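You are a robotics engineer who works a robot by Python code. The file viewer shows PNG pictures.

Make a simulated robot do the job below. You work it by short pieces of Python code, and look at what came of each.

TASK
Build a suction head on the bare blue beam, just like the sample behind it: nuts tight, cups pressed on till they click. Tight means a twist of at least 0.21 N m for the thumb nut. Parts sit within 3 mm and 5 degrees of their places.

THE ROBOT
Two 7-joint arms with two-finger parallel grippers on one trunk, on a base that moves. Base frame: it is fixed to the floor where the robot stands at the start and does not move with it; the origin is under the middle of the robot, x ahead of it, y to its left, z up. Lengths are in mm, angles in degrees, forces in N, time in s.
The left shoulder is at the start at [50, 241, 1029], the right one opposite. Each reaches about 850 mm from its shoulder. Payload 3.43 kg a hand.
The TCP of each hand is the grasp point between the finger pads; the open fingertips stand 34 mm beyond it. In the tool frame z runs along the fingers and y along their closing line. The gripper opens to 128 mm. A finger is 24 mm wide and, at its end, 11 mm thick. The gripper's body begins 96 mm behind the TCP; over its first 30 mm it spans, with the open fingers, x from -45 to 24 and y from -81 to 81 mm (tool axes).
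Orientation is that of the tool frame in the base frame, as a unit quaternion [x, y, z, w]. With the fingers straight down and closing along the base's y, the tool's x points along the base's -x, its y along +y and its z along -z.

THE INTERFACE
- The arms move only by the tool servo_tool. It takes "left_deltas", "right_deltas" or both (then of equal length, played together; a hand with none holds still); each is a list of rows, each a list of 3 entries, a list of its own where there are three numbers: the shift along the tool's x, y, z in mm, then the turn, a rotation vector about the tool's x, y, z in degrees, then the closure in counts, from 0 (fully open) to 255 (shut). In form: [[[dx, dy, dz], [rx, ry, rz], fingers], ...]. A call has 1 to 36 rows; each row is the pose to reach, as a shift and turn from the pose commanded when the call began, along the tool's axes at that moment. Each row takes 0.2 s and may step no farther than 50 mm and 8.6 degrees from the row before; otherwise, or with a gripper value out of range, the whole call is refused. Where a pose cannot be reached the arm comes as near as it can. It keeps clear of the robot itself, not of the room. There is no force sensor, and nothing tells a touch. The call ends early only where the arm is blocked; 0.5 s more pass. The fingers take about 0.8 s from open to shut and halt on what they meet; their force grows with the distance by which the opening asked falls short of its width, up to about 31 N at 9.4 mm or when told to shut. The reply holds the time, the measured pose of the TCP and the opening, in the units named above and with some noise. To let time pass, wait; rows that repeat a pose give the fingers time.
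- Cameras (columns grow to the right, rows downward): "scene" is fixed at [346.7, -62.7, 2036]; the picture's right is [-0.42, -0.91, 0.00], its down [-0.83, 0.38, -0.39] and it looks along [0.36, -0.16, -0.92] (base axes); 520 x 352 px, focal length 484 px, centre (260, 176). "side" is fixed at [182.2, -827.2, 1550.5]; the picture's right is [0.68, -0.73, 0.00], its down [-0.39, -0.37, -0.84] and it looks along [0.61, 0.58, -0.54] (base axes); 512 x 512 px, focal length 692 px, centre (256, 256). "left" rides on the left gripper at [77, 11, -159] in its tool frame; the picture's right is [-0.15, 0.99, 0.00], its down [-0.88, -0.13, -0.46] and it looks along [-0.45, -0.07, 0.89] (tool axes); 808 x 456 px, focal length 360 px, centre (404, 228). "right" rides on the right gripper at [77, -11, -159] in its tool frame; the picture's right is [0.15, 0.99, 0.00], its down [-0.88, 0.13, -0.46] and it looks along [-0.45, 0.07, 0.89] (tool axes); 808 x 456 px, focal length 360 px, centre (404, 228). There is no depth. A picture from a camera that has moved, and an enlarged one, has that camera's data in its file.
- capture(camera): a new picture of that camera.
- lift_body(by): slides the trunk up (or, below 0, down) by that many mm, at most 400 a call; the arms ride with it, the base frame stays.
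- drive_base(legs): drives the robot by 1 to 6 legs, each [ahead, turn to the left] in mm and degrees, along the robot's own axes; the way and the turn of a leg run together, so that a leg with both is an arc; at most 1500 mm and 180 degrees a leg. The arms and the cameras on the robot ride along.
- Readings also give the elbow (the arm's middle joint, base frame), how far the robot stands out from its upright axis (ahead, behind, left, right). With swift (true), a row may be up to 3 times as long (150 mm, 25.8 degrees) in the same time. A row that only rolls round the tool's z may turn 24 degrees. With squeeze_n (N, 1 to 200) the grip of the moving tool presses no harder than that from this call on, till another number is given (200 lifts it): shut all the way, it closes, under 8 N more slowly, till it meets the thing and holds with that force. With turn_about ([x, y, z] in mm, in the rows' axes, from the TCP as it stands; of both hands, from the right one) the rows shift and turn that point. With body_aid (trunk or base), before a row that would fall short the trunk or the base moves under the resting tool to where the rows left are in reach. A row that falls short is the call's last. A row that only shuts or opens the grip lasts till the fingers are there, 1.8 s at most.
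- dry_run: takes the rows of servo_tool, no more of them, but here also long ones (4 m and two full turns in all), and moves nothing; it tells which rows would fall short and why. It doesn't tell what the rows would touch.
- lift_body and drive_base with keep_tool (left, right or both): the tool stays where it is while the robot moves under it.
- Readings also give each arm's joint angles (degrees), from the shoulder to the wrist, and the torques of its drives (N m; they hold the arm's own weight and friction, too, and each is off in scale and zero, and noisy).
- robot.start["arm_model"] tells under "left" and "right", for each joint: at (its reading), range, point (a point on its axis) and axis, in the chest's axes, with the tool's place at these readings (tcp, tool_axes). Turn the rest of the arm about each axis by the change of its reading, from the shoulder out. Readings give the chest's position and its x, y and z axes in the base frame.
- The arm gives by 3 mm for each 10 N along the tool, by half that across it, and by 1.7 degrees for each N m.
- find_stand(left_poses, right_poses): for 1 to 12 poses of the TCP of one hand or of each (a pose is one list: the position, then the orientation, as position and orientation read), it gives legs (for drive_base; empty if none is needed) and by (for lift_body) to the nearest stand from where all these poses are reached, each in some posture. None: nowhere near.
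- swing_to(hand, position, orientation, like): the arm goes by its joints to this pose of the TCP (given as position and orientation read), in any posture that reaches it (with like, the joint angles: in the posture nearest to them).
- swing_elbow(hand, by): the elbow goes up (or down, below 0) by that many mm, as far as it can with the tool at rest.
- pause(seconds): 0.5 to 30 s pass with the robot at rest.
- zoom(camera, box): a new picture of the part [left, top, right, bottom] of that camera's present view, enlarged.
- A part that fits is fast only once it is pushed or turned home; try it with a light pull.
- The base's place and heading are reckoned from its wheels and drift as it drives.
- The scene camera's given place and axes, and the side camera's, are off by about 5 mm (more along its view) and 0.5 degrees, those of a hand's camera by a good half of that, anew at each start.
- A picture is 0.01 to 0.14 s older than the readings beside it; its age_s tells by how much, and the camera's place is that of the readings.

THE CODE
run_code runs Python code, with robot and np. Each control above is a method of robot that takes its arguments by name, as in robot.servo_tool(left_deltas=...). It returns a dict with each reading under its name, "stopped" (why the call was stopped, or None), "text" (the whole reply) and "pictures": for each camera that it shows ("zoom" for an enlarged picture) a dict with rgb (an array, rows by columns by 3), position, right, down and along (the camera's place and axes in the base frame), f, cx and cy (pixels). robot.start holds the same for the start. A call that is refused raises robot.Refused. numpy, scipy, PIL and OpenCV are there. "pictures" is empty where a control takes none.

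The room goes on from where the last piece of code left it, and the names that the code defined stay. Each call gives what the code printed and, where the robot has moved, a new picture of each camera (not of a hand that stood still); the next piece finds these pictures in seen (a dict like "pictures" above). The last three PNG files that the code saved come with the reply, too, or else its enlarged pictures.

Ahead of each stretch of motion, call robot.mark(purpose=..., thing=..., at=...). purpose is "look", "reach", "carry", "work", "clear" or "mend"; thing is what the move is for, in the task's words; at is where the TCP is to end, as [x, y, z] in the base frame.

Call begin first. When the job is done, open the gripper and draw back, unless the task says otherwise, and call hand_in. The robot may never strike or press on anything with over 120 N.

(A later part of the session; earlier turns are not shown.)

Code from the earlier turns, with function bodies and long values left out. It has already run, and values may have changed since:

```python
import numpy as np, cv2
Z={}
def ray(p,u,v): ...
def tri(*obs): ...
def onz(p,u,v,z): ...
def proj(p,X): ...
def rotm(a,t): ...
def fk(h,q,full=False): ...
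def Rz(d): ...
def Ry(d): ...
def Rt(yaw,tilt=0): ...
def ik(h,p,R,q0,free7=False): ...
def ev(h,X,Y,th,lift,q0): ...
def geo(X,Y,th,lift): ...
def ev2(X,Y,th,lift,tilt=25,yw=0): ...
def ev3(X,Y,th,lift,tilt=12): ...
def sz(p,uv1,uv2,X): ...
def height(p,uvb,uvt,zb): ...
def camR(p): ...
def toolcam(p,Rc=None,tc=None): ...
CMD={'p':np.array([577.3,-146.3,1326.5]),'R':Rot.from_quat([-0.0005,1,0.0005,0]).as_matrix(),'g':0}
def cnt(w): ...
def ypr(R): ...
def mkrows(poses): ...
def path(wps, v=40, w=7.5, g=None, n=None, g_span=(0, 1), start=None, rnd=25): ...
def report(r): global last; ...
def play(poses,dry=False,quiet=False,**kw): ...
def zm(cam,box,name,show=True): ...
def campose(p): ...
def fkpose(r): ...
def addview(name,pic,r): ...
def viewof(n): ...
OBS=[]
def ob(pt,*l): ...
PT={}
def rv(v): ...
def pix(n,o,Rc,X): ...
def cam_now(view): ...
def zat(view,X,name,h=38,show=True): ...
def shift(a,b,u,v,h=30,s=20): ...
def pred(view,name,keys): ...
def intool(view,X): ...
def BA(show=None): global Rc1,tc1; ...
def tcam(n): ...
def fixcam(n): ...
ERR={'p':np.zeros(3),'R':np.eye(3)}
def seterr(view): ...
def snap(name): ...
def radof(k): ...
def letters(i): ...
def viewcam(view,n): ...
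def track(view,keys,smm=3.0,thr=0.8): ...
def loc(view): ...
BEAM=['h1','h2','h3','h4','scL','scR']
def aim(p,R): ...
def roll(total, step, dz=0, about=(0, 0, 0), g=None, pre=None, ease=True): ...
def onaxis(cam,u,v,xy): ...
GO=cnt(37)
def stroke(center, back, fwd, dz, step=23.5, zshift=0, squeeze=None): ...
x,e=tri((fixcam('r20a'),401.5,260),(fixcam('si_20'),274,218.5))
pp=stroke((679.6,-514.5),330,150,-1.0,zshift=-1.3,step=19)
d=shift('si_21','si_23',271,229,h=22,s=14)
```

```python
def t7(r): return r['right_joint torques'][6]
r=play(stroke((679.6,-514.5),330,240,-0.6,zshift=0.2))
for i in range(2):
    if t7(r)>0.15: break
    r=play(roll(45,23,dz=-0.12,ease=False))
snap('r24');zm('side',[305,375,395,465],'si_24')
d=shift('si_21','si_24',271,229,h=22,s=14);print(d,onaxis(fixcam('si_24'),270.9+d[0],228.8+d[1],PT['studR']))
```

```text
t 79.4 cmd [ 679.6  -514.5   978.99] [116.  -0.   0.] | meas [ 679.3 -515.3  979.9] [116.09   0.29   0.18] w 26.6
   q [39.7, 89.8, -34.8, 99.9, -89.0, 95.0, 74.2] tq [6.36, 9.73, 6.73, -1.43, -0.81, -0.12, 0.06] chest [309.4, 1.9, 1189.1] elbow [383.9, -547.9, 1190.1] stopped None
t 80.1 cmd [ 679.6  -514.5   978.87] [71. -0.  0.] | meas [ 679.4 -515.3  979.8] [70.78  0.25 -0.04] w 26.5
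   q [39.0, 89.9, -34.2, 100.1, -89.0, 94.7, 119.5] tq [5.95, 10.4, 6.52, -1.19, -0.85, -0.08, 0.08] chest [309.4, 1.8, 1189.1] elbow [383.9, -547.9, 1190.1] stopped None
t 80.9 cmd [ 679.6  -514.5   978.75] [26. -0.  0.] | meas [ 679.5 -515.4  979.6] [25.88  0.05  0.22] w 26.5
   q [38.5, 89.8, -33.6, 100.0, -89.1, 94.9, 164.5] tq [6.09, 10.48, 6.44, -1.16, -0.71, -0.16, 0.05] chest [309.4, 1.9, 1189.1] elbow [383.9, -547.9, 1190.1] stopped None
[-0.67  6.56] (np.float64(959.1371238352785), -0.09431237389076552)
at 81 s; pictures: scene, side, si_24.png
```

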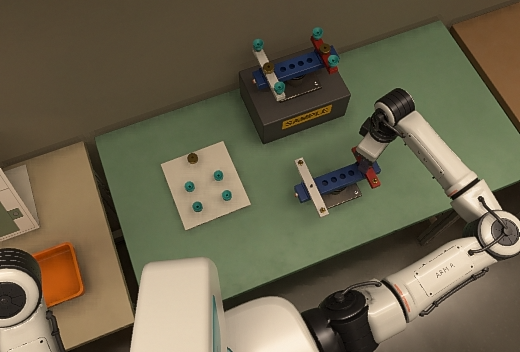

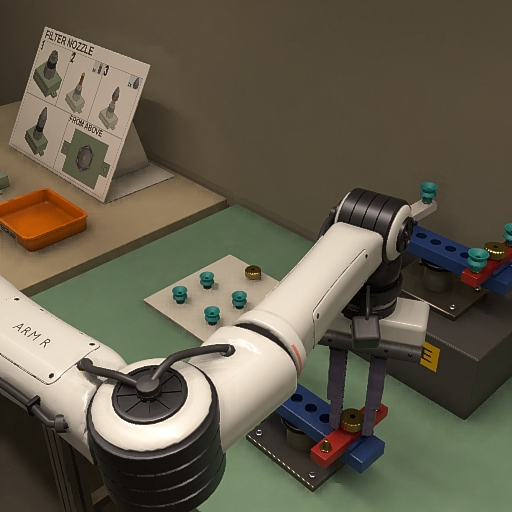

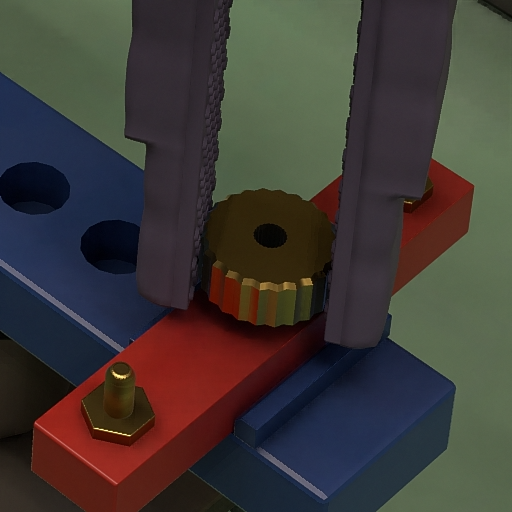

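```python
r=play(stroke((679.6,-514.5),330,55,-0.15,zshift=0.0,step=20));tot=55
while tot<330 and t7(r)<0.15:
    r=play(roll(55,19,dz=-0.15,ease=False));tot+=55
print(tot)
snap('r25');zm('side',[305,375,395,465],'si_25');zm('right',[340,150,480,250],'r25a')
```

```text
t 86.8 cmd [ 679.6 -514.5  978.6] [-59.  -0.   0.] | meas [ 680.7 -516.   979.6] [-58.98  -0.14  -0.21] w 26.9
   q [34.4, 89.6, -29.4, 99.9, -89.4, 95.1, -110.6] tq [6.19, 10.16, 6.47, -0.11, 0.01, -0.21, 0.07] chest [309.4, 1.5, 1189.1] elbow [383.1, -550.3, 1191.6] stopped None
t 87.8 cmd [ 679.6  -514.5   978.45] [-114.   -0.    0.] | meas [ 679.1 -515.8  979.1] [-114.08   -0.06   -0.1 ] w 26.9
   q [33.7, 90.0, -29.1, 100.0, -89.0, 94.6, -55.7] tq [6.6, 9.99, 6.98, -0.48, -0.24, -0.71, 0.05] chest [309.2, 1.6, 1189.1] elbow [380.8, -550.0, 1190.6] stopped None
t 88.8 cmd [ 679.6 -514.5  978.3] [-169.   -0.    0.] | meas [ 679.6 -514.7  978.7] [-169.09    0.11   -0.01] w 26.9
   q [33.2, 90.2, -28.7, 100.3, -88.9, 94.5, -0.5] tq [7.14, 10.21, 7.57, -1.01, -0.36, -0.49, 0.05] chest [309.4, 1.5, 1189.0] elbow [383.4, -550.7, 1192.0] stopped None
t 89.8 cmd [ 679.6  -514.5   978.15] [136.  -0.   0.] | meas [ 679.7 -515.2  978.5] [135.95   0.36   0.02] w 26.9
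   q [32.8, 89.9, -28.1, 100.2, -89.0, 94.8, 54.6] tq [7.67, 10.72, 7.62, -1.22, -1.14, -0.52, 0.06] chest [309.2, 1.6, 1189.1] elbow [384.0, -551.6, 1187.7] stopped None
t 90.9 cmd [ 679.6 -514.5  978. ] [81. -0.  0.] | meas [ 680.8 -513.2  978.7] [80.92  0.38  0.27] w 26.9
   q [32.3, 89.7, -27.6, 99.9, -89.0, 94.8, 109.3] tq [7.04, 11.47, 7.16, -1.49, -1.34, -0.5, 0.08] chest [309.1, 2.0, 1189.1] elbow [381.3, -549.8, 1187.2] stopped None
t 91.8 cmd [ 679.6  -514.5   977.85] [26. -0.  0.] | meas [ 681.  -514.7  978.2] [25.88  0.25  0.06] w 26.9
   q [31.7, 90.0, -27.2, 100.3, -89.0, 94.3, 164.6] tq [6.56, 12.3, 6.61, -0.59, -0.68, 0.49, 0.08] chest [309.9, -0.3, 1189.2] elbow [383.5, -547.8, 1191.8] stopped None
330
at 92 s; pictures: scene, side, si_25.png, r25a.png
```

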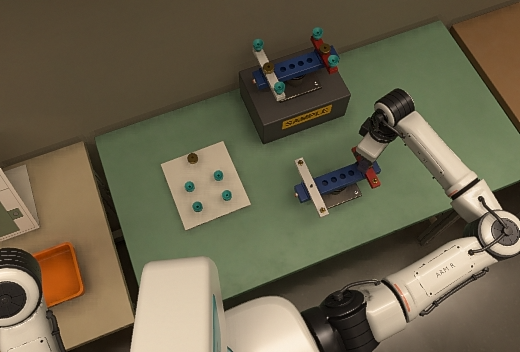

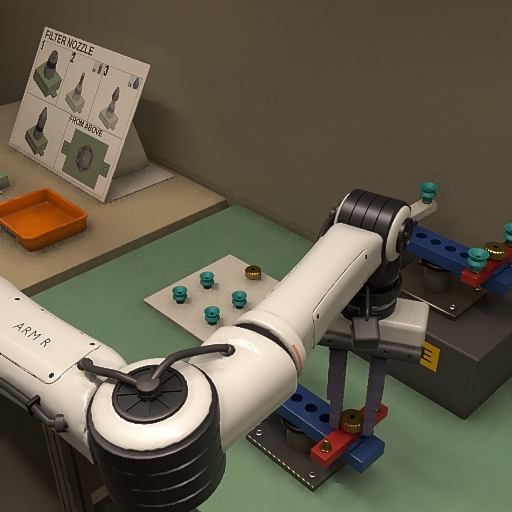

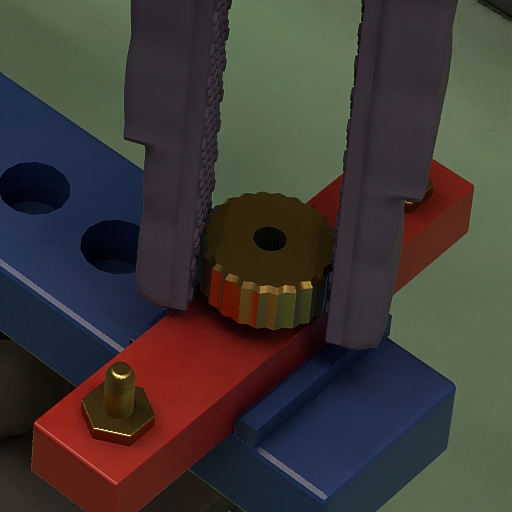

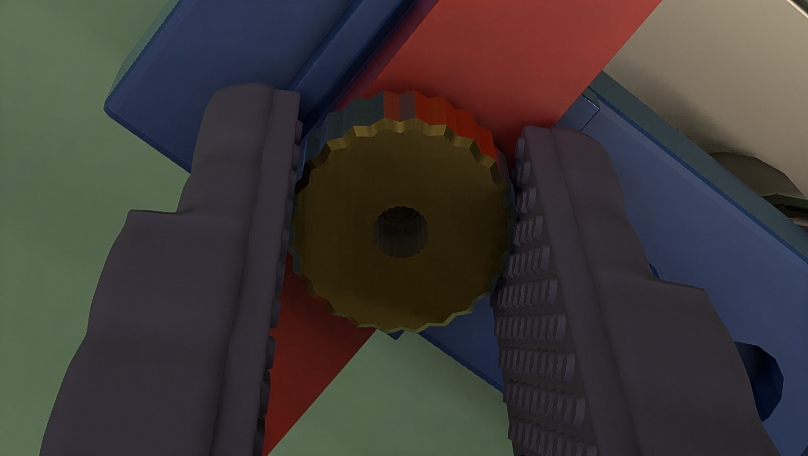

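```python
d=shift('si_21','si_25',271,229,h=22,s=18);print(d,onaxis(fixcam('si_25'),270.9+d[0],228.8+d[1],PT['studR']))
# work bar top from its near corners, and the same on the sample
c=fixcam('si_25');zb=940.7
A,B=onz(c,34,423,zb),onz(c,117,484,zb);print('work corners',A,B,np.linalg.norm(A-B),np.linalg.norm((A+B)[:2]/2-PT['studR'][:2]))
cs=fixcam('S2');xn,e=tri((cs,393,181),(fixcam('sc_sample'),348.5,96));print('sample nut',xn,e)
for z in np.arange(xn[2]-20,xn[2]-15,1):
    A,B=onz(cs,151,363,z),onz(cs,258,416,z);m=(A+B)/2;print(round(xn[2]-z,1),np.linalg.norm(A-B).round(1),(xn-m)[:2],np.linalg.norm((xn-m)[:2]).round(1),np.degrees(np.arctan2(*(xn-m)[[1,0]])).round(1))
```

```text
[-0.99  9.77] (np.float64(958.221721311761), -0.09580078382903667)
work corners [ 622.53 -500.76  940.7 ] [ 621.61 -522.37  940.7 ] 21.633411023865335 58.060859070087055
sample nut [ 959.52 -530.64 1068.36] [0.1034932170858619, 0.10349321708602313]
20.0 21.8 [53.64 -4.44] 53.8 -4.7
19.0 21.8 [55.08 -3.85] 55.2 -4.0
18.0 21.8 [56.51 -3.26] 56.6 -3.3
17.0 21.7 [57.95 -2.67] 58.0 -2.6
16.0 21.7 [59.38 -2.08] 59.4 -2.0
at 92 s; pictures: none, as the robot has not moved
```

```python
r=play(stroke((679.6,-514.5),330,110,-0.3,zshift=-0.2,step=20));tot=110
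while tot<330 and t7(r)<0.15:
    r=play(roll(36.6,13,dz=-0.1,ease=False));tot+=36.6
print(tot)
snap('r26');zm('side',[305,375,395,465],'si_26');zm('right',[340,150,480,250],'r26a')
```

```text
t 98.5 cmd [ 679.6  -514.5   977.35] [-114.   -0.    0.] | meas [ 680.8 -514.8  978.7] [-114.24   -0.      0.  ] w 27.4
   q [28.8, 90.2, -24.4, 100.2, -88.9, 94.3, -55.4] tq [6.17, 11.67, 6.66, -1.25, -0.78, -0.32, 0.09] chest [309.4, -0.0, 1189.2] elbow [381.6, -551.2, 1190.3] stopped None
t 99.4 cmd [ 679.6  -514.5   977.25] [-150.6   -0.     0. ] | meas [ 678.4 -515.4  978.5] [-150.57   -0.06   -0.22] w 27.4
   q [28.6, 90.2, -24.2, 100.1, -88.9, 94.4, -19.2] tq [6.66, 10.37, 6.99, -1.07, -0.75, -0.55, 0.19] chest [310.8, 1.2, 1188.8] elbow [381.6, -551.2, 1190.3] stopped None
146.6
at 99 s; pictures: scene, right, side, si_26.png, r26a.png
```

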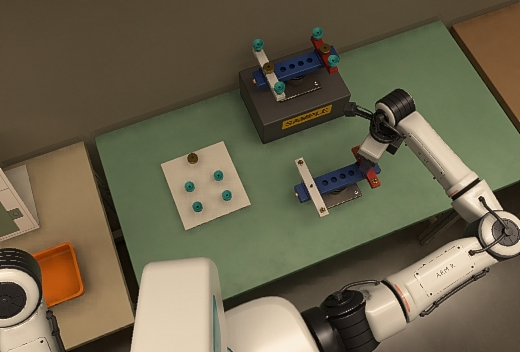

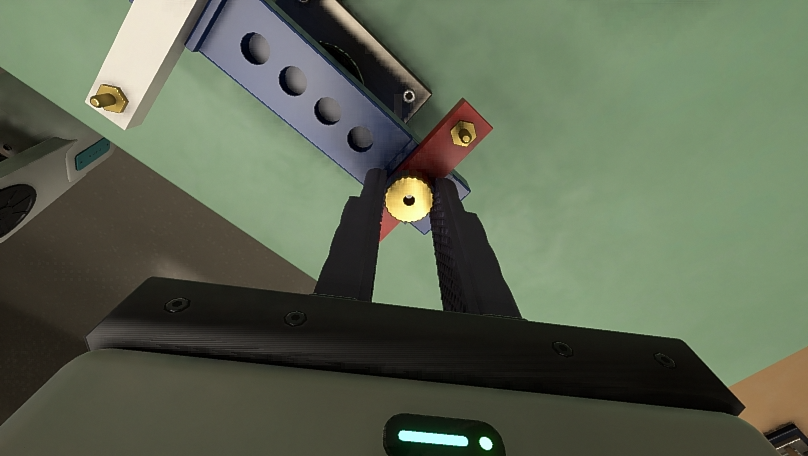

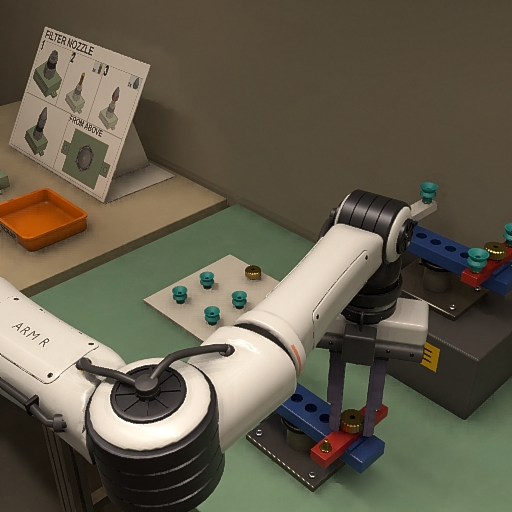

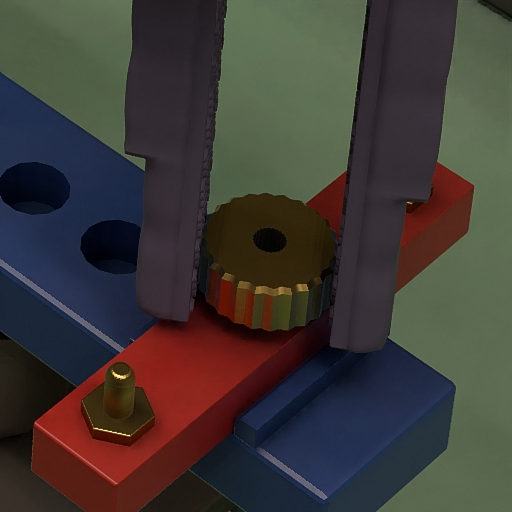

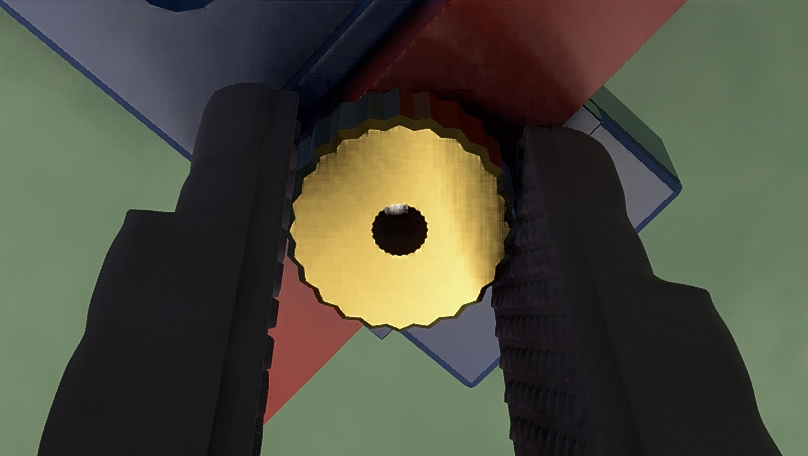

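```python
def knurl(n,c=None,zt=20.):
    # phase of the nut's teeth in the tool frame
    cam=tcam(n);C=onz(cam,*(c if c is not None else (400,230)),zt);a=np.radians(np.arange(0,360,.5));out=[]
    g=Z[n]['rgb'].astype(np.float32).sum(2)
    for rad in np.arange(12.8,14.2,.2):
        uv=np.array([proj(cam,C+[rad*np.cos(t),rad*np.sin(t),0]) for t in a]);out.append(cv2.remap(g,uv[None,:,0].astype(np.float32),uv[None,:,1].astype(np.float32),cv2.INTER_LINEAR)[0])
    s=np.mean(out,0);w=np.cos(a)**4;F=[np.sum((s-s.mean())*w*np.exp(-1j*k*a)) for k in range(18,31)];k=int(np.argmax(np.abs(F)))
    return k+18,round(-np.degrees(np.angle(F[k]))/(k+18),2)
print(knurl('r26a'))
TT=[]
for i in range(6):
    r=play(roll(12,6,dz=-0.03,ease=False));zm('right',[340,150,480,250],'r27a');print('  knurl',knurl('r27a'));TT.append(t7(r))
    if t7(r)>0.42 or (i>=2 and TT[-1]<TT[-3]+0.02): break
print(TT)
zm('side',[305,375,395,465],'si_27')
```

```text
(24, np.float64(6.15))
t 100.1 cmd [ 679.6  -514.5   977.22] [-162.6   -0.     0. ] | meas [ 680.2 -515.   977.3] [-162.28    0.34   -0.05] w 26.5
   q [28.8, 89.5, -23.8, 100.1, -89.6, 95.2, -7.2] tq [7.3, 11.02, 7.02, -1.39, -0.92, -0.32, 0.33] chest [311.0, 1.2, 1188.8] elbow [385.3, -548.1, 1187.5] stopped None
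  knurl (26, np.float64(-4.45))
t 100.8 cmd [ 679.6  -514.5   977.19] [-174.6   -0.     0. ] | meas [ 680.  -515.1  977.3] [-173.69    0.11   -0.12] w 26.5
   q [28.6, 89.8, -23.9, 100.0, -89.2, 94.8, 4.1] tq [7.23, 10.89, 7.0, -1.71, -0.79, -0.24, 0.56] chest [310.9, 1.4, 1188.8] elbow [382.0, -548.9, 1188.6] stopped None
  knurl (26, np.float64(6.78))
[0.33, 0.56]
at 101 s; pictures: scene, right, side, r27a.png, si_27.png
```

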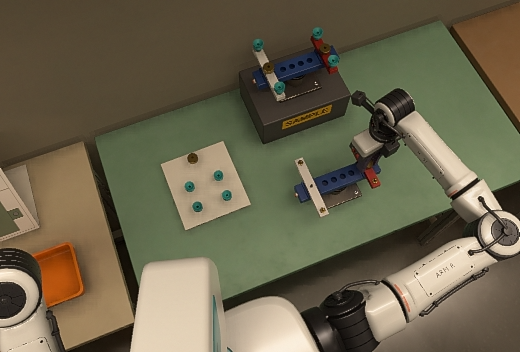

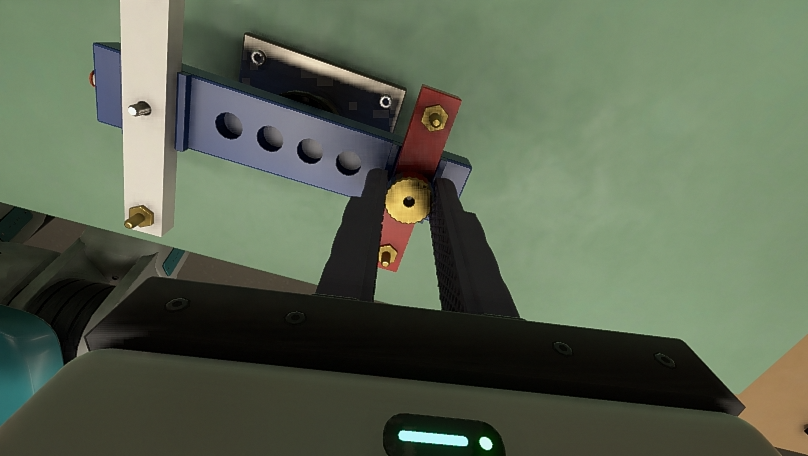

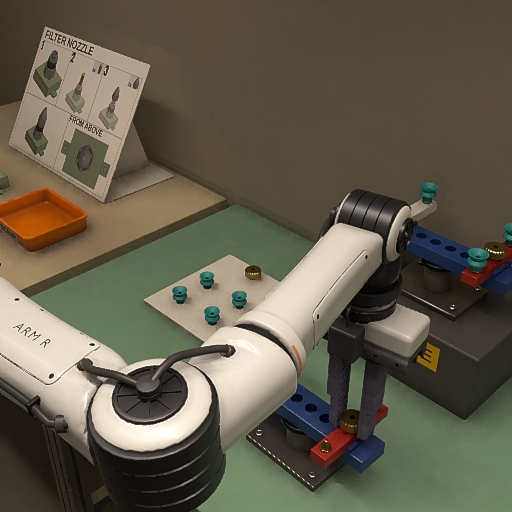

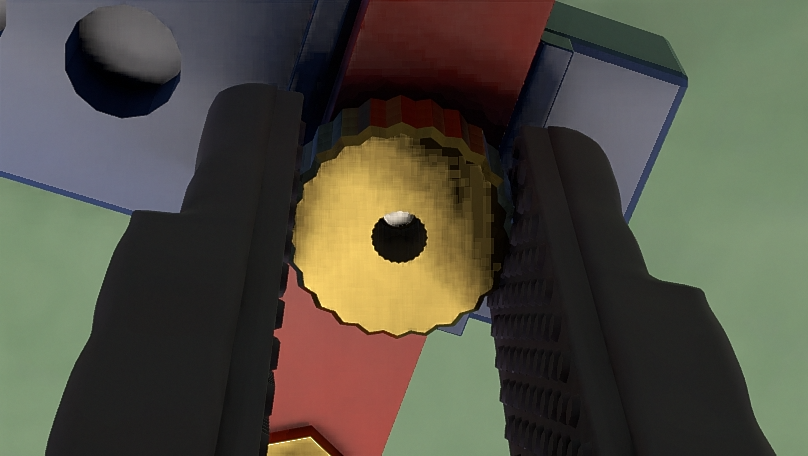

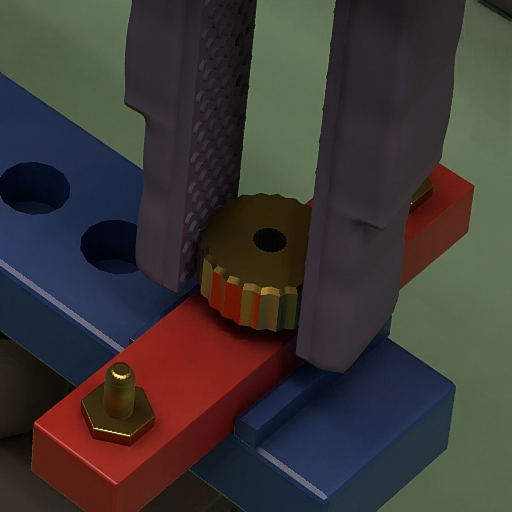

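```python
robot.mark(purpose='clear',thing='thumb nut',at=[680,-514,1035])
g=cnt(42)
r=play([(CMD['p'],CMD['R'],g)])
Ra_=Rt(-75)
ERR['p']=np.array([0.7,-1.6,-0.3])
pp=path([(CMD['p']+[0,0,55],Rt(-168)),([735,-290,1035],Rt(-122)),([860,-160,985],Rt(-88)),aim([PT['nutA'][0],PT['nutA'][1],928],Ra_)],v=42,w=8,g=g,rnd=35)
play(pp+path([([916,-135,894],Ra_)],start=pp[-1]),dry=True)
robot.mark(purpose='reach',thing='thumb nut',at=[916,-135,894])
r=play(pp)
snap('r28');track('r28',['cup1','cup2','cup3','cup4','mfl','mfr']);loc('r28')
zat('r28',PT['nutA'],'r28a',h=50);pred('r28','r28a',['nutA'])
zm('side',[305,375,395,465],'si_28')
```

```text
t 101.5 cmd [ 679.6  -514.5   977.19] [-174.6   -0.     0. ] | meas [ 679.2 -517.6  978.5] [-174.84   -0.34    0.02] w 41.8
   q [28.3, 90.6, -24.1, 100.3, -88.9, 93.7, 5.1] tq [6.27, 10.76, 6.12, -0.06, 0.03, -0.12, 0.06] chest [311.1, 1.1, 1188.8] elbow [378.9, -550.2, 1191.4] stopped None
19 every row is in reach
t 105.2 cmd [ 915.92 -133.77  928.3 ] [-75.  -0.   0.] | meas [ 917.6 -135.9  928.6] [-74.89   0.07  -0.09] w 41.8
   q [83.5, 14.5, -81.2, 51.7, -99.5, 91.9, -68.3] tq [17.7, -0.72, 4.98, 0.96, -0.07, -0.09, 0.05] chest [310.8, 0.7, 1189.7] elbow [663.3, -300.4, 1159.3] stopped None
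r28 [('cup1', [0.31, -0.12], 0.95), ('cup2', [0.42, 0.13], 0.97), ('cup3', [0.66, 0.01], 0.94), ('cup4', [0.7, 0.33], 0.96), ('mfl', [0.35, -0.52], 0.91), ('mfr', [0.07, -0.7], 0.99)]
r28 [ 916.57 -134.21  928.25] [-74.77  -0.08  -0.32] n 6 rms 0.81
r28a [('nutA', [404.0, 228.1])]
at 105 s; pictures: scene, right, side, r28a.png, si_28.png
```

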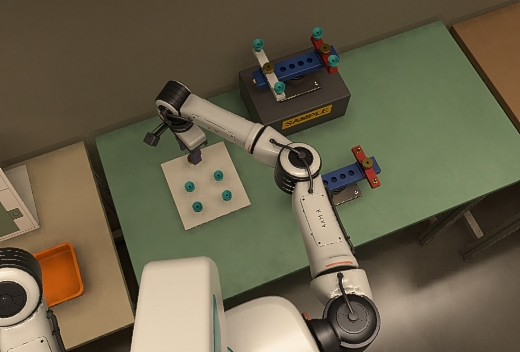

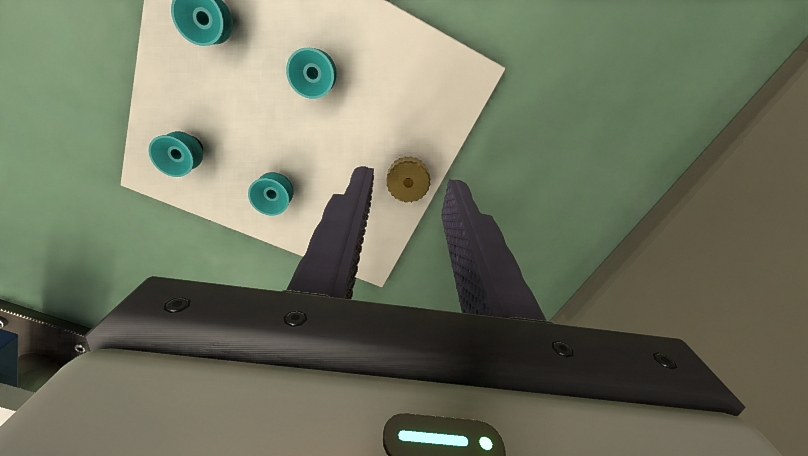

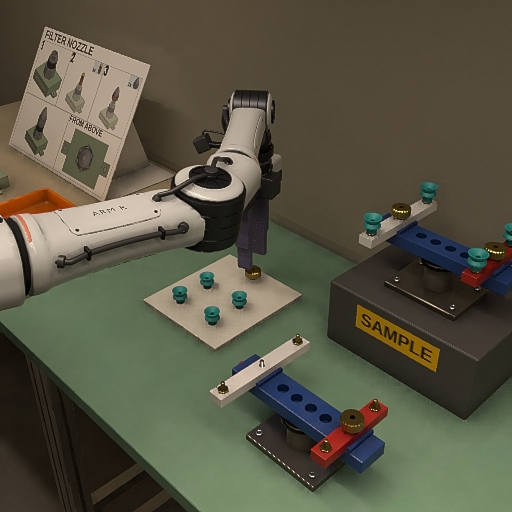

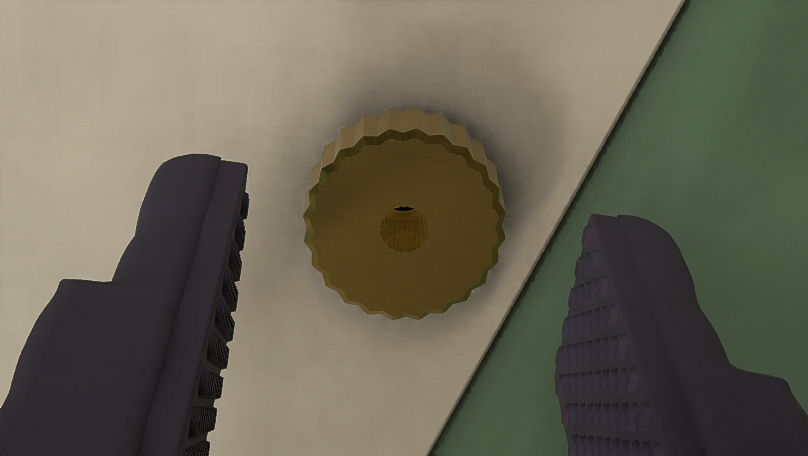

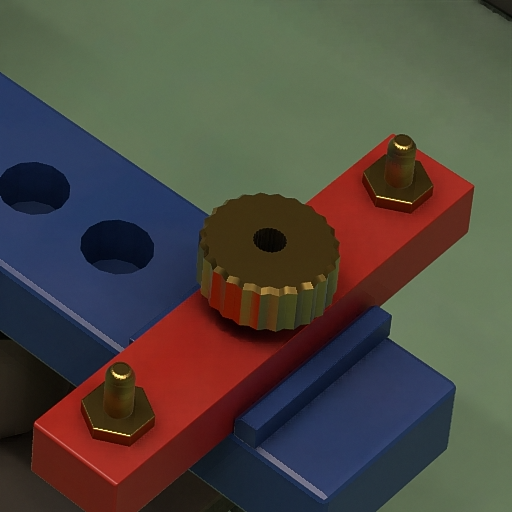

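```python
ob('nutA',('r28a',404.5,229.5));loc('r28');seterr('r28')
xa=onz(fixcam('r28a'),404.5,229.5,PT['nutA'][2]);print(xa)
r=play(path([aim(xa+[0,0,20.0],Ra_)],v=14))
snap('r29');track('r29',['cup1','cup2','cup3','cup4','mfl','mfr']);loc('r29');seterr('r29');it=intool('r29',xa);print(it)
pa,_=aim(xa+[0,0,20.0],Ra_)
if abs(it[0])>0.8: r=play([(pa,Ra_,CMD['g']),(pa,Ra_,CMD['g']),(pa,Ra_,255)])
else: r=play([(CMD['p'],CMD['R'],255)])
Rl_=Rt(24)
tp=PT['studL']+[0,0,37+9]-[0.5,-1.5,0]
pp=path([(CMD['p']+[-5,0,55],Rt(-68)),([800,-230,1025],Rt(-22)),(tp+[12,14,20],Rt(18)),(tp,Rl_)],v=38,w=8,rnd=30)
play(pp,dry=True)
if 25<r['right_grip_width']<31:
    robot.mark(purpose='carry',thing='thumb nut',at=list(tp-[0,0,13]))
    r=play(pp);snap('r30');track('r30',BEAM+['mnr','cup4']);p,R=loc('r30');seterr('r30')
    zm('right',[300,110,520,270],'r30a');pred('r30','r30a',['studL','h1']);zm('right',[150,20,450,220],'r30b');pred('r30','r30b',BEAM+['RN','RF']);zm('side',[215,310,305,400],'si_30')
```

```text
r28 [ 916.56 -134.19  928.18] [-74.76  -0.07  -0.33] n 7 rms 0.81
err [ 0.64 -0.42 -0.12] [-0.02  0.34  0.24]
[ 916.73 -135.49  873.51]
t 106.5 cmd [ 916.09 -135.07  893.64] [-75.  -0.   0.] | meas [ 917.1 -137.7  892.8] [-75.05  -0.     0.  ] w 41.8
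   q [80.4, 14.5, -82.2, 51.0, -100.7, 88.4, -68.9] tq [17.0, -0.34, 4.66, 1.1, -0.02, -0.09, 0.01] chest [310.9, 0.8, 1189.7] elbow [661.0, -298.3, 1142.3] stopped None
r29 [('cup1', [0.21, 0.48], 0.95), ('cup2', [0.39, 1.08], 0.96), ('cup4', [0.92, 1.22], 0.96), ('mfl', [-0.23, -0.08], 0.92), ('mfr', 'no', 0.7)]
r29 [ 916.65 -136.82  894.05] [-74.88   0.06  -0.17] n 4 rms 0.72
err [ 0.56 -1.74  0.41] [-0.1   0.15  0.12]
[ 1.28  0.48 20.53]
t 107.6 cmd [ 916.17 -133.75  893.1 ] [-75.  -0.   0.] | meas [ 917.6 -135.8  893.2] [-75.05  -0.     0.  ] w 26.7
   q [80.5, 14.1, -82.2, 50.4, -100.7, 88.3, -69.0] tq [17.27, -0.58, 4.58, 0.81, 0.02, 0.02, 0.0] chest [310.9, 0.8, 1189.7] elbow [664.7, -293.5, 1139.1] stopped None
15 every row is in reach
t 111.1 cmd [ 688.02 -363.36  995.44] [24. -0.  0.] | meas [ 688.4 -364.2  996.8] [23.9  -0.18 -0.31] w 26.7
   q [82.1, 77.4, -72.9, 117.3, -87.5, 99.3, -163.9] tq [8.67, 0.11, 6.36, -0.6, 0.07, 0.11, -0.03] chest [310.8, 0.7, 1189.7] elbow [449.4, -537.8, 1183.4] stopped None
r30 [('h1', [0.19, -0.1], 0.83), ('h2', 'no', 0.69), ('h3', 'no', 0.76), ('h4', [0.19, -0.1], 0.94), ('scL', [-0.05, -0.11], 0.87), ('scR', [0.12, 0.02], 0.89), ('mnr', [-0.54, 0.6], 0.84), ('cup4', 'no', 0.13)]
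r30 [ 688.39 -364.18  996.16] [23.79 -0.17 -0.43] n 5 rms 0.53
err [ 0.38 -0.82  0.72] [-0.46 -0.02 -0.21]
r30a [('studL', [398.7, 214.0]), ('h1', [258.5, 83.6])]
r30b [('h1', [538.4, 272.0]), ('h2', [463.8, 220.7]), ('h3', [385.8, 166.7]), ('h4', [303.5, 110.1]), ('scL', [637.7, 169.1]), ('scR', [392.7, -16.6]), ('RN', [167.1, -213.4]), ('RF', [29.3, 179.2])]
at 111 s; pictures: scene, right, side, r30a.png, r30b.png, si_30.png
```

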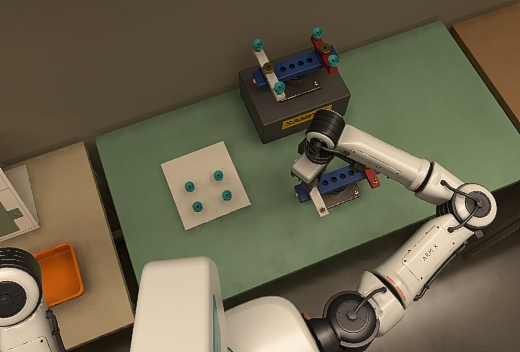

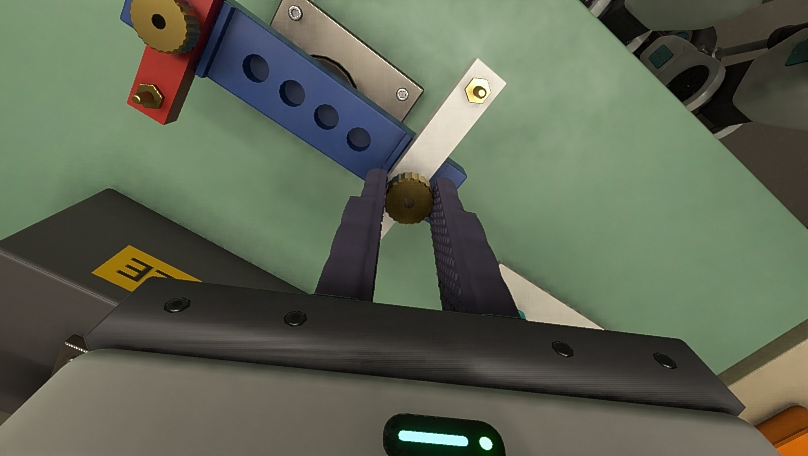

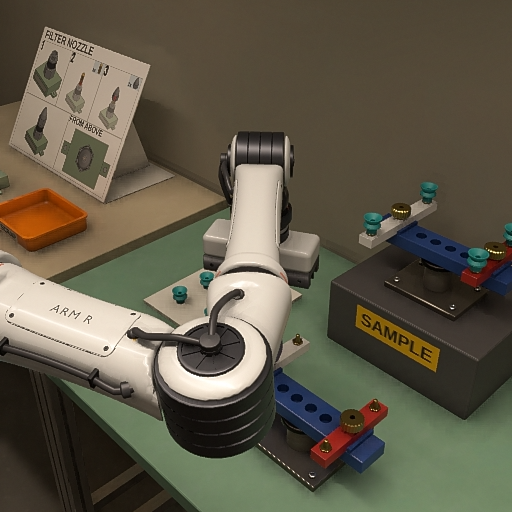

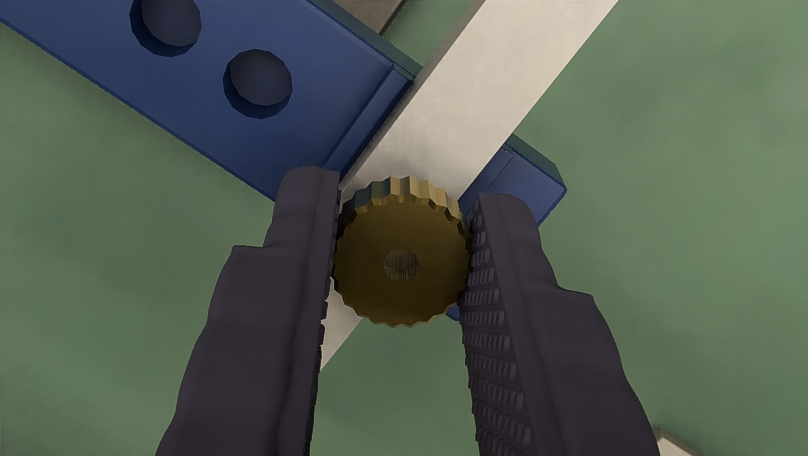

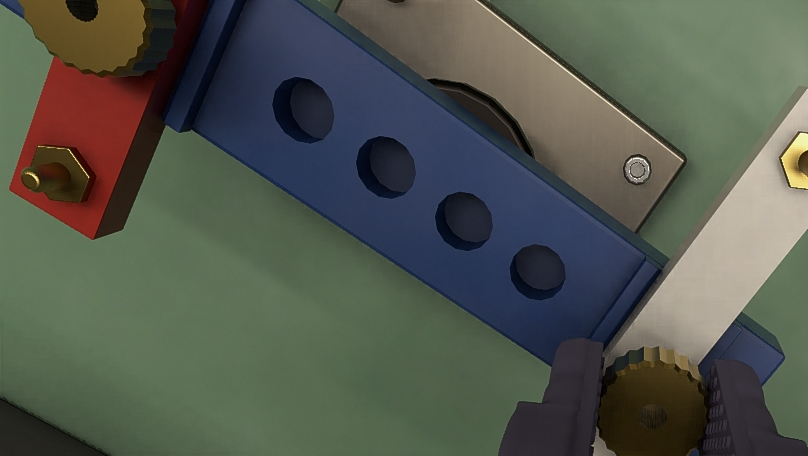

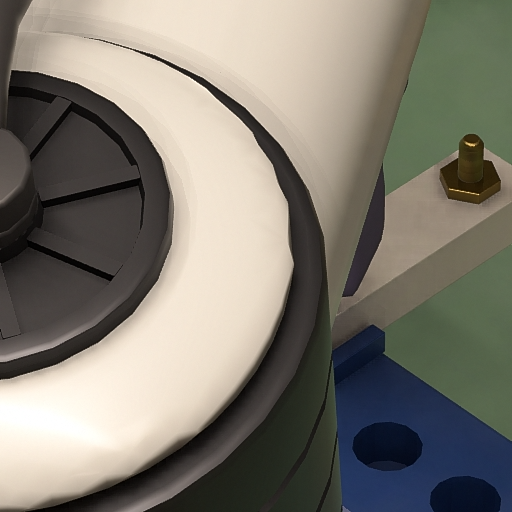

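```python
OBS[:]=[o for o in OBS if not(o[0]=='mnr' and viewof(o[1])=='r30')]
ob('h1',('r30a',258.3,83.6));ob('h2',('r30b',464,221));ob('h3',('r30b',386,167));ob('RF',('r30b',29.5,179.5));ob('h4',('r30b',303.7,110));ob('scL',('r30b',637.5,169.3))
p,R=loc('r30');seterr('r30')
NT=onz(tcam('r30a'),401.3,264.3,19.8);NB=NT+[0,0,17.2];print(NT,PT['studL']-(p+R@NB))
tp=PT['studL']-R@NB
r=play(path([aim(tp+[0,0,0.3],Rl_)],n=3));snap('r31');track('r31',BEAM);p,R=loc('r31');seterr('r31')
off=PT['studL']-(p+R@NB);print('stud - nut bottom',off)
if np.hypot(*off[:2])<1.3:
    tp=PT['studL']-R@NB
    r=play([aim(tp,Rl_)+(255,)]+path([aim(tp-[0,0,5.6],Rl_)],n=3,start=aim(tp,Rl_)+(255,)));snap('r32');track('r32',BEAM);p,R=loc('r32')
    print('stud - nut bottom',PT['studL']-(p+R@NB),'nut top z',(p+R@NT)[2],'err',p-CMD['p'])
zm('right',[300,110,520,270],'r32a')
```

```text
r30 [ 688.2  -364.25  996.42] [23.88 -0.14 -0.37] n 10 rms 0.30
err [ 0.18 -0.89  0.98] [-0.4  -0.02 -0.12]
[-0.1  -0.08 19.8 ] [ 0.18 -0.33 -9.99]
t 112.0 cmd [ 688.19 -363.69  985.75] [24. -0.  0.] | meas [ 687.9 -364.   985.8] [23.9  -0.18 -0.31] w 26.7
   q [80.9, 77.6, -73.5, 117.5, -88.4, 97.9, -164.0] tq [7.99, 0.35, 5.98, -0.43, -0.04, -0.02, -0.02] chest [311.0, 0.8, 1189.7] elbow [450.1, -536.8, 1181.1] stopped None
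r31 [('h1', [-0.3, 0.25], 0.99), ('h2', [-0.24, 0.42], 0.99), ('h3', [-0.17, 0.5], 0.99), ('h4', [-0.19, 0.57], 0.98), ('scL', [-0.16, 0.26], 0.92)]
r31 [ 688.08 -364.16  986.81] [23.93 -0.2  -0.29] n 5 rms 0.25
err [-0.12 -0.47  1.06] [-0.35  0.07 -0.07]
stud - nut bottom [ 0.36 -0.44 -0.37]
t 113.0 cmd [ 688.55 -364.13  979.78] [24. -0.  0.] | meas [ 688.5 -365.1  981.2] [23.9  -0.25 -0.06] w 26.6
   q [80.2, 77.8, -73.8, 117.3, -88.8, 97.0, -164.4] tq [7.81, 0.84, 6.14, -0.49, -0.16, -0.18, -0.05] chest [310.7, 0.8, 1189.7] elbow [448.2, -539.1, 1181.4] stopped None
r32 [('h1', [-0.79, -0.53], 0.98), ('h2', [-0.73, -0.33], 0.98), ('h3', [-0.67, -0.23], 0.99), ('h4', [-0.68, -0.13], 0.98), ('scL', [-0.54, -0.59], 0.92), ('scR', [-0.47, -0.18], 0.87)]
r32 [ 688.62 -364.96  981.74] [23.93 -0.25 -0.09] n 6 rms 0.23
stud - nut bottom [-0.1   0.25  4.69] nut top z 961.9418019031018 err [ 0.06 -0.83  1.97]
at 113 s; pictures: scene, right, side, r32a.png
```

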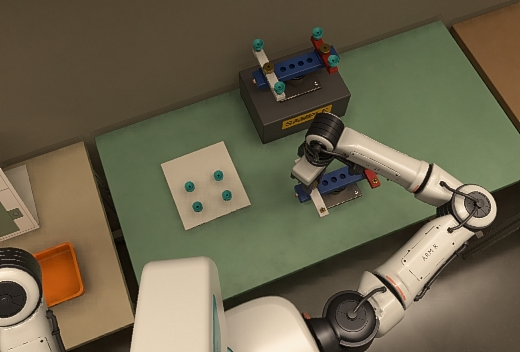

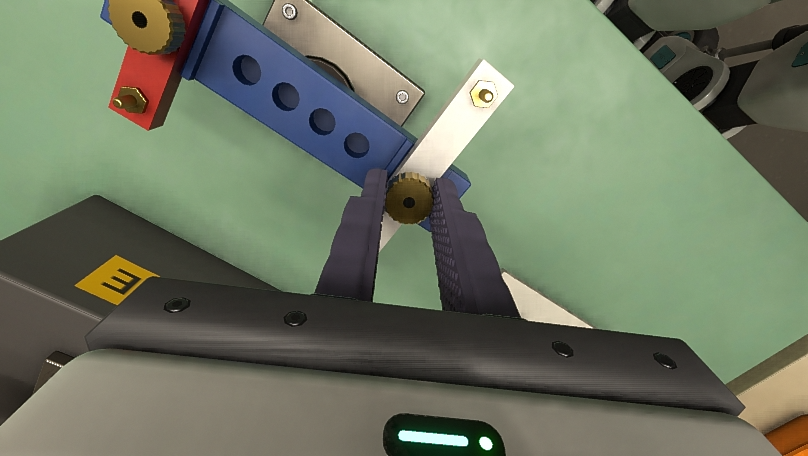

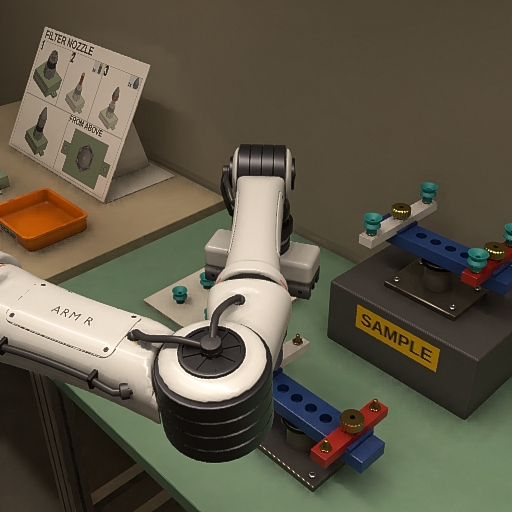

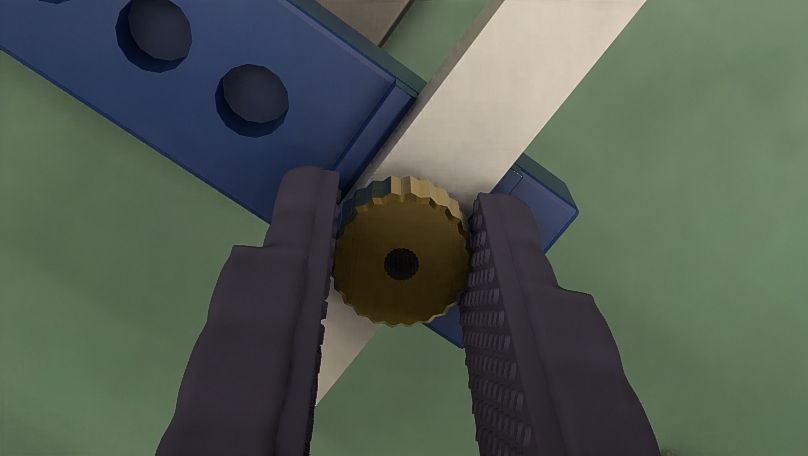

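```python
robot.mark(purpose='work',thing='thumb nut',at=[688.5,-364.9,978])
r=play(roll(330,23.5,dz=-0.8))
CL=(688.5,-364.2)
for i in range(2):
    if t7(r)>0.15: break
    r=play(stroke(CL,330,330,-0.9,zshift=0.5 if i==0 else 0))
snap('r33');track('r33',BEAM,thr=.75);p,R=loc('r33')
zm('right',[340,150,480,250],'r33a')
```

```text
t 116.5 cmd [ 688.55 -364.13  978.98] [54. -0.  0.] | meas [ 689.1 -365.5  980.3] [54.    0.05  0.1 ] w 26.3
   q [79.5, 77.8, -73.4, 117.2, -88.9, 96.8, 165.4] tq [7.68, 0.93, 6.27, -1.04, -0.6, -0.34, 0.06] chest [310.4, 1.0, 1190.1] elbow [444.6, -538.7, 1182.5] stopped None
t 124.6 cmd [ 688.5  -364.2   978.58] [54. -0.  0.] | meas [ 688.4 -364.1  979. ] [53.9   0.05  0.1 ] w 25.6
   q [78.6, 77.9, -72.8, 117.4, -89.2, 96.4, 165.4] tq [7.98, 1.68, 6.28, -1.23, -0.7, 0.35, 0.04] chest [311.3, 0.7, 1191.9] elbow [444.6, -538.7, 1182.5] stopped None
t 132.7 cmd [ 688.5  -364.2   977.68] [54. -0.  0.] | meas [ 686.9 -365.2  979.3] [53.75 -0.2   0.1 ] w 25.9
   q [78.1, 77.7, -72.1, 117.2, -89.3, 96.9, 165.5] tq [8.46, 0.82, 6.7, -1.15, -0.55, -0.26, 0.05] chest [310.5, 1.0, 1190.1] elbow [445.3, -537.1, 1179.4] stopped None
r33 [('h1', [-0.89, 0.16], 0.85), ('h2', [-0.92, 0.55], 0.82), ('h3', [-1.04, 0.68], 0.86), ('scL', [-0.93, 0.36], 0.82)]
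r33 [ 688.52 -365.42  979.25] [53.88 -0.21  0.02] n 4 rms 0.68
at 133 s; pictures: scene, right, side, r33a.png
```

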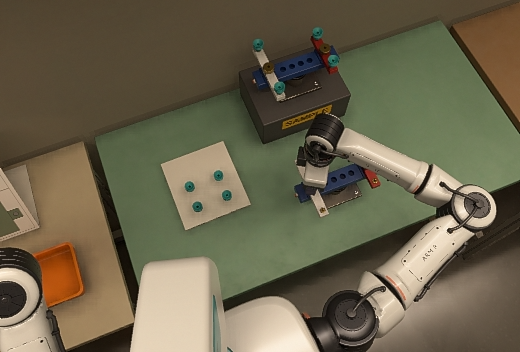

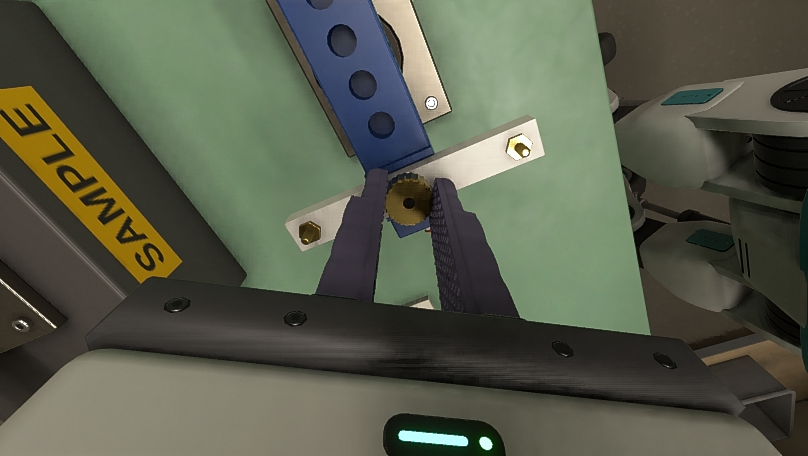

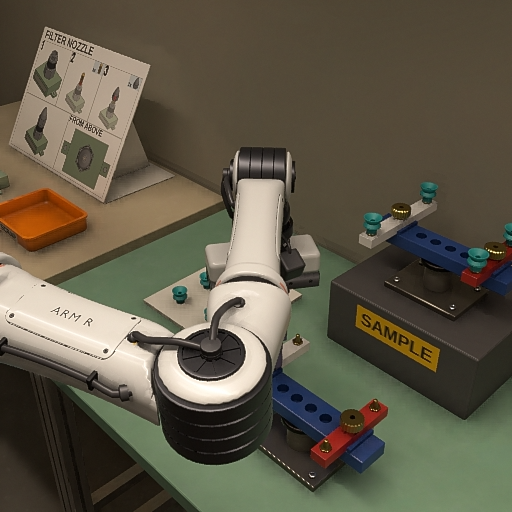

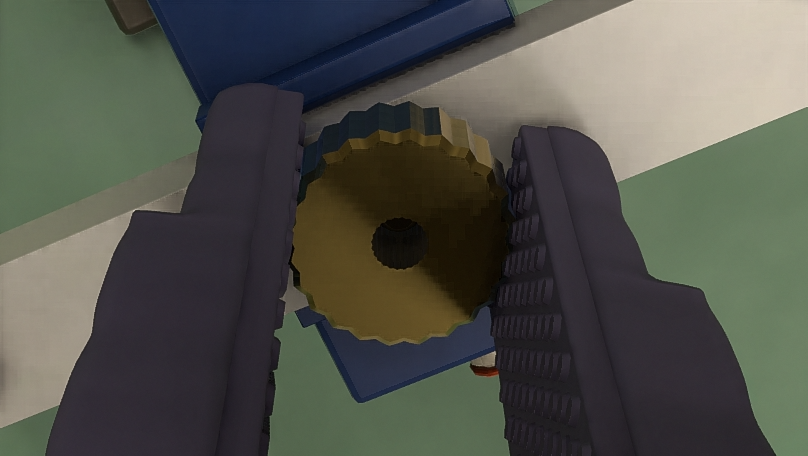

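```python
print(onaxis(fixcam('r33a'),399.5,243.5,PT['studL']))
r=play(stroke(CL,330,330,-0.9,zshift=0.1))
if t7(r)<0.15:
    r=play(stroke(CL,330,90,-0.25,zshift=0.0,step=20));tot=90
    while tot<320 and t7(r)<0.15:
        r=play(roll(33,12,dz=-0.09,ease=False));tot+=33
    print(tot)
zm('right',[340,150,480,250],'r34a')
```

```text
(np.float64(959.2186097538308), -0.34624727775220043)
t 140.9 cmd [ 688.5  -364.2   976.88] [54. -0.  0.] | meas [ 688.4 -364.7  977.8] [53.9   0.21  0.15] w 26.3
   q [82.3, 78.0, -76.6, 117.3, -88.6, 95.9, 165.5] tq [7.78, 1.7, 6.42, -1.26, -0.8, 0.22, 0.04] chest [310.9, 1.6, 1189.1] elbow [446.9, -538.8, 1179.8] stopped None
t 147.0 cmd [ 688.5  -364.2   976.63] [-66.  -0.   0.] | meas [ 688.7 -365.7  976.6] [-65.76   0.1    0.06] w 26.9
   q [79.9, 78.0, -74.4, 117.5, -89.3, 96.0, -74.8] tq [7.94, 1.25, 6.42, -0.97, -0.66, -0.16, 0.06] chest [310.5, 0.8, 1190.6] elbow [444.7, -538.6, 1182.3] stopped None
t 148.0 cmd [ 688.5  -364.2   976.54] [-99.  -0.   0.] | meas [ 688.8 -365.7  976.5] [-98.76  -0.     0.  ] w 26.9
   q [78.8, 77.9, -73.2, 117.5, -89.4, 96.3, -41.9] tq [7.86, 1.46, 6.36, -0.97, -0.63, -0.11, 0.13] chest [310.5, 0.9, 1190.6] elbow [446.6, -541.1, 1180.7] stopped None
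t 148.9 cmd [ 688.5  -364.2   976.45] [-132.   -0.    0.] | meas [ 687.8 -366.   978.3] [-131.59    0.41    0.07] w 25.9
   q [77.7, 78.0, -72.0, 117.4, -89.5, 96.7, -9.2] tq [8.44, 1.41, 7.02, -0.73, -0.72, -0.86, 0.37] chest [310.5, 0.7, 1190.6] elbow [444.0, -540.6, 1179.3] stopped None
156
at 149 s; pictures: scene, right, side, r34a.png
```

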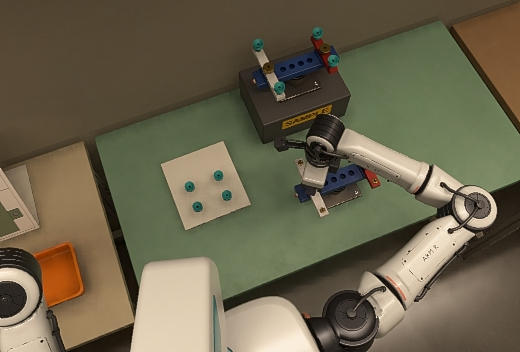

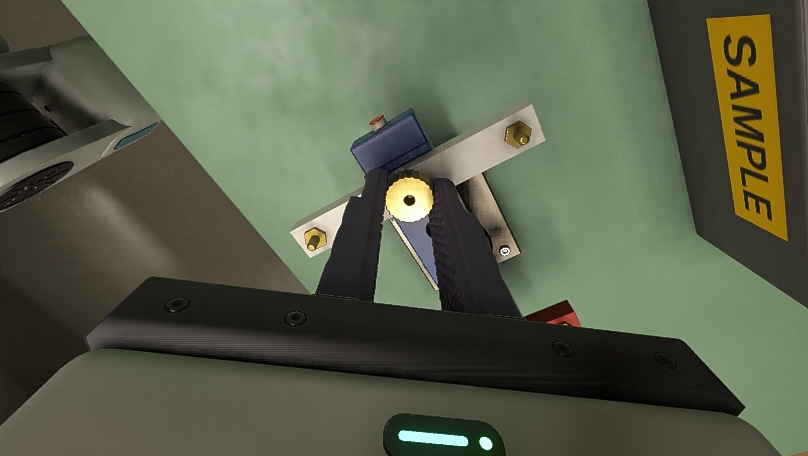

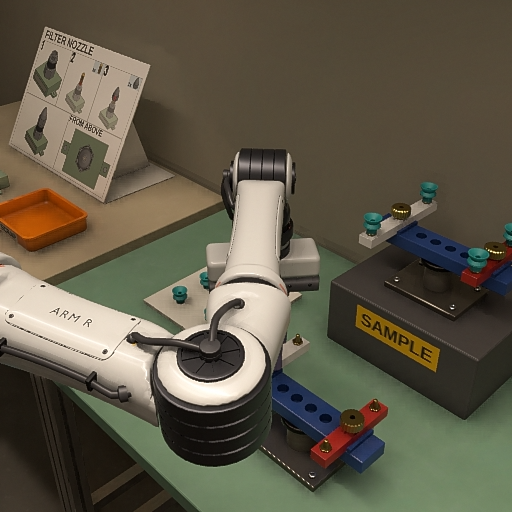

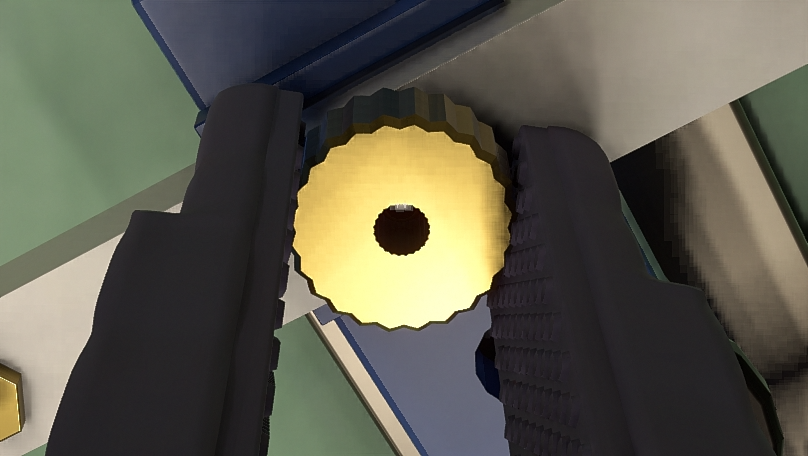

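```python
r=play(roll(8,4,dz=-0.02,ease=False))
snap('r35');zm('right',[280,80,560,280],'r35a')
PT['WF']=onz(fixcam('si_14'),357.5,126,954.8);PT['WN']=onz(fixcam('si_14'),83.5,300,954.8);print(PT['WF'],PT['WN'])
pred('r35','r35a',['WF','WN','scL','scR'])
```

```text
t 149.8 cmd [ 688.5  -364.2   976.43] [-140.   -0.    0.] | meas [ 688.  -365.6  978.3] [-139.25    0.29    0.14] w 25.9
   q [77.5, 77.8, -71.8, 117.3, -89.6, 96.8, -1.3] tq [8.72, 1.34, 7.02, -1.58, -0.78, -0.98, 0.38] chest [310.2, 0.9, 1190.6] elbow [445.7, -538.1, 1178.2] stopped None
[ 755.26 -369.45  954.8 ] [ 621.81 -360.64  954.8 ]
r35a [('WF', [625.1, 102.8]), ('WN', [179.6, 411.0]), ('scL', [354.1, 276.7]), ('scR', [494.9, 444.3])]
at 150 s; pictures: scene, right, side, r35a.png
```

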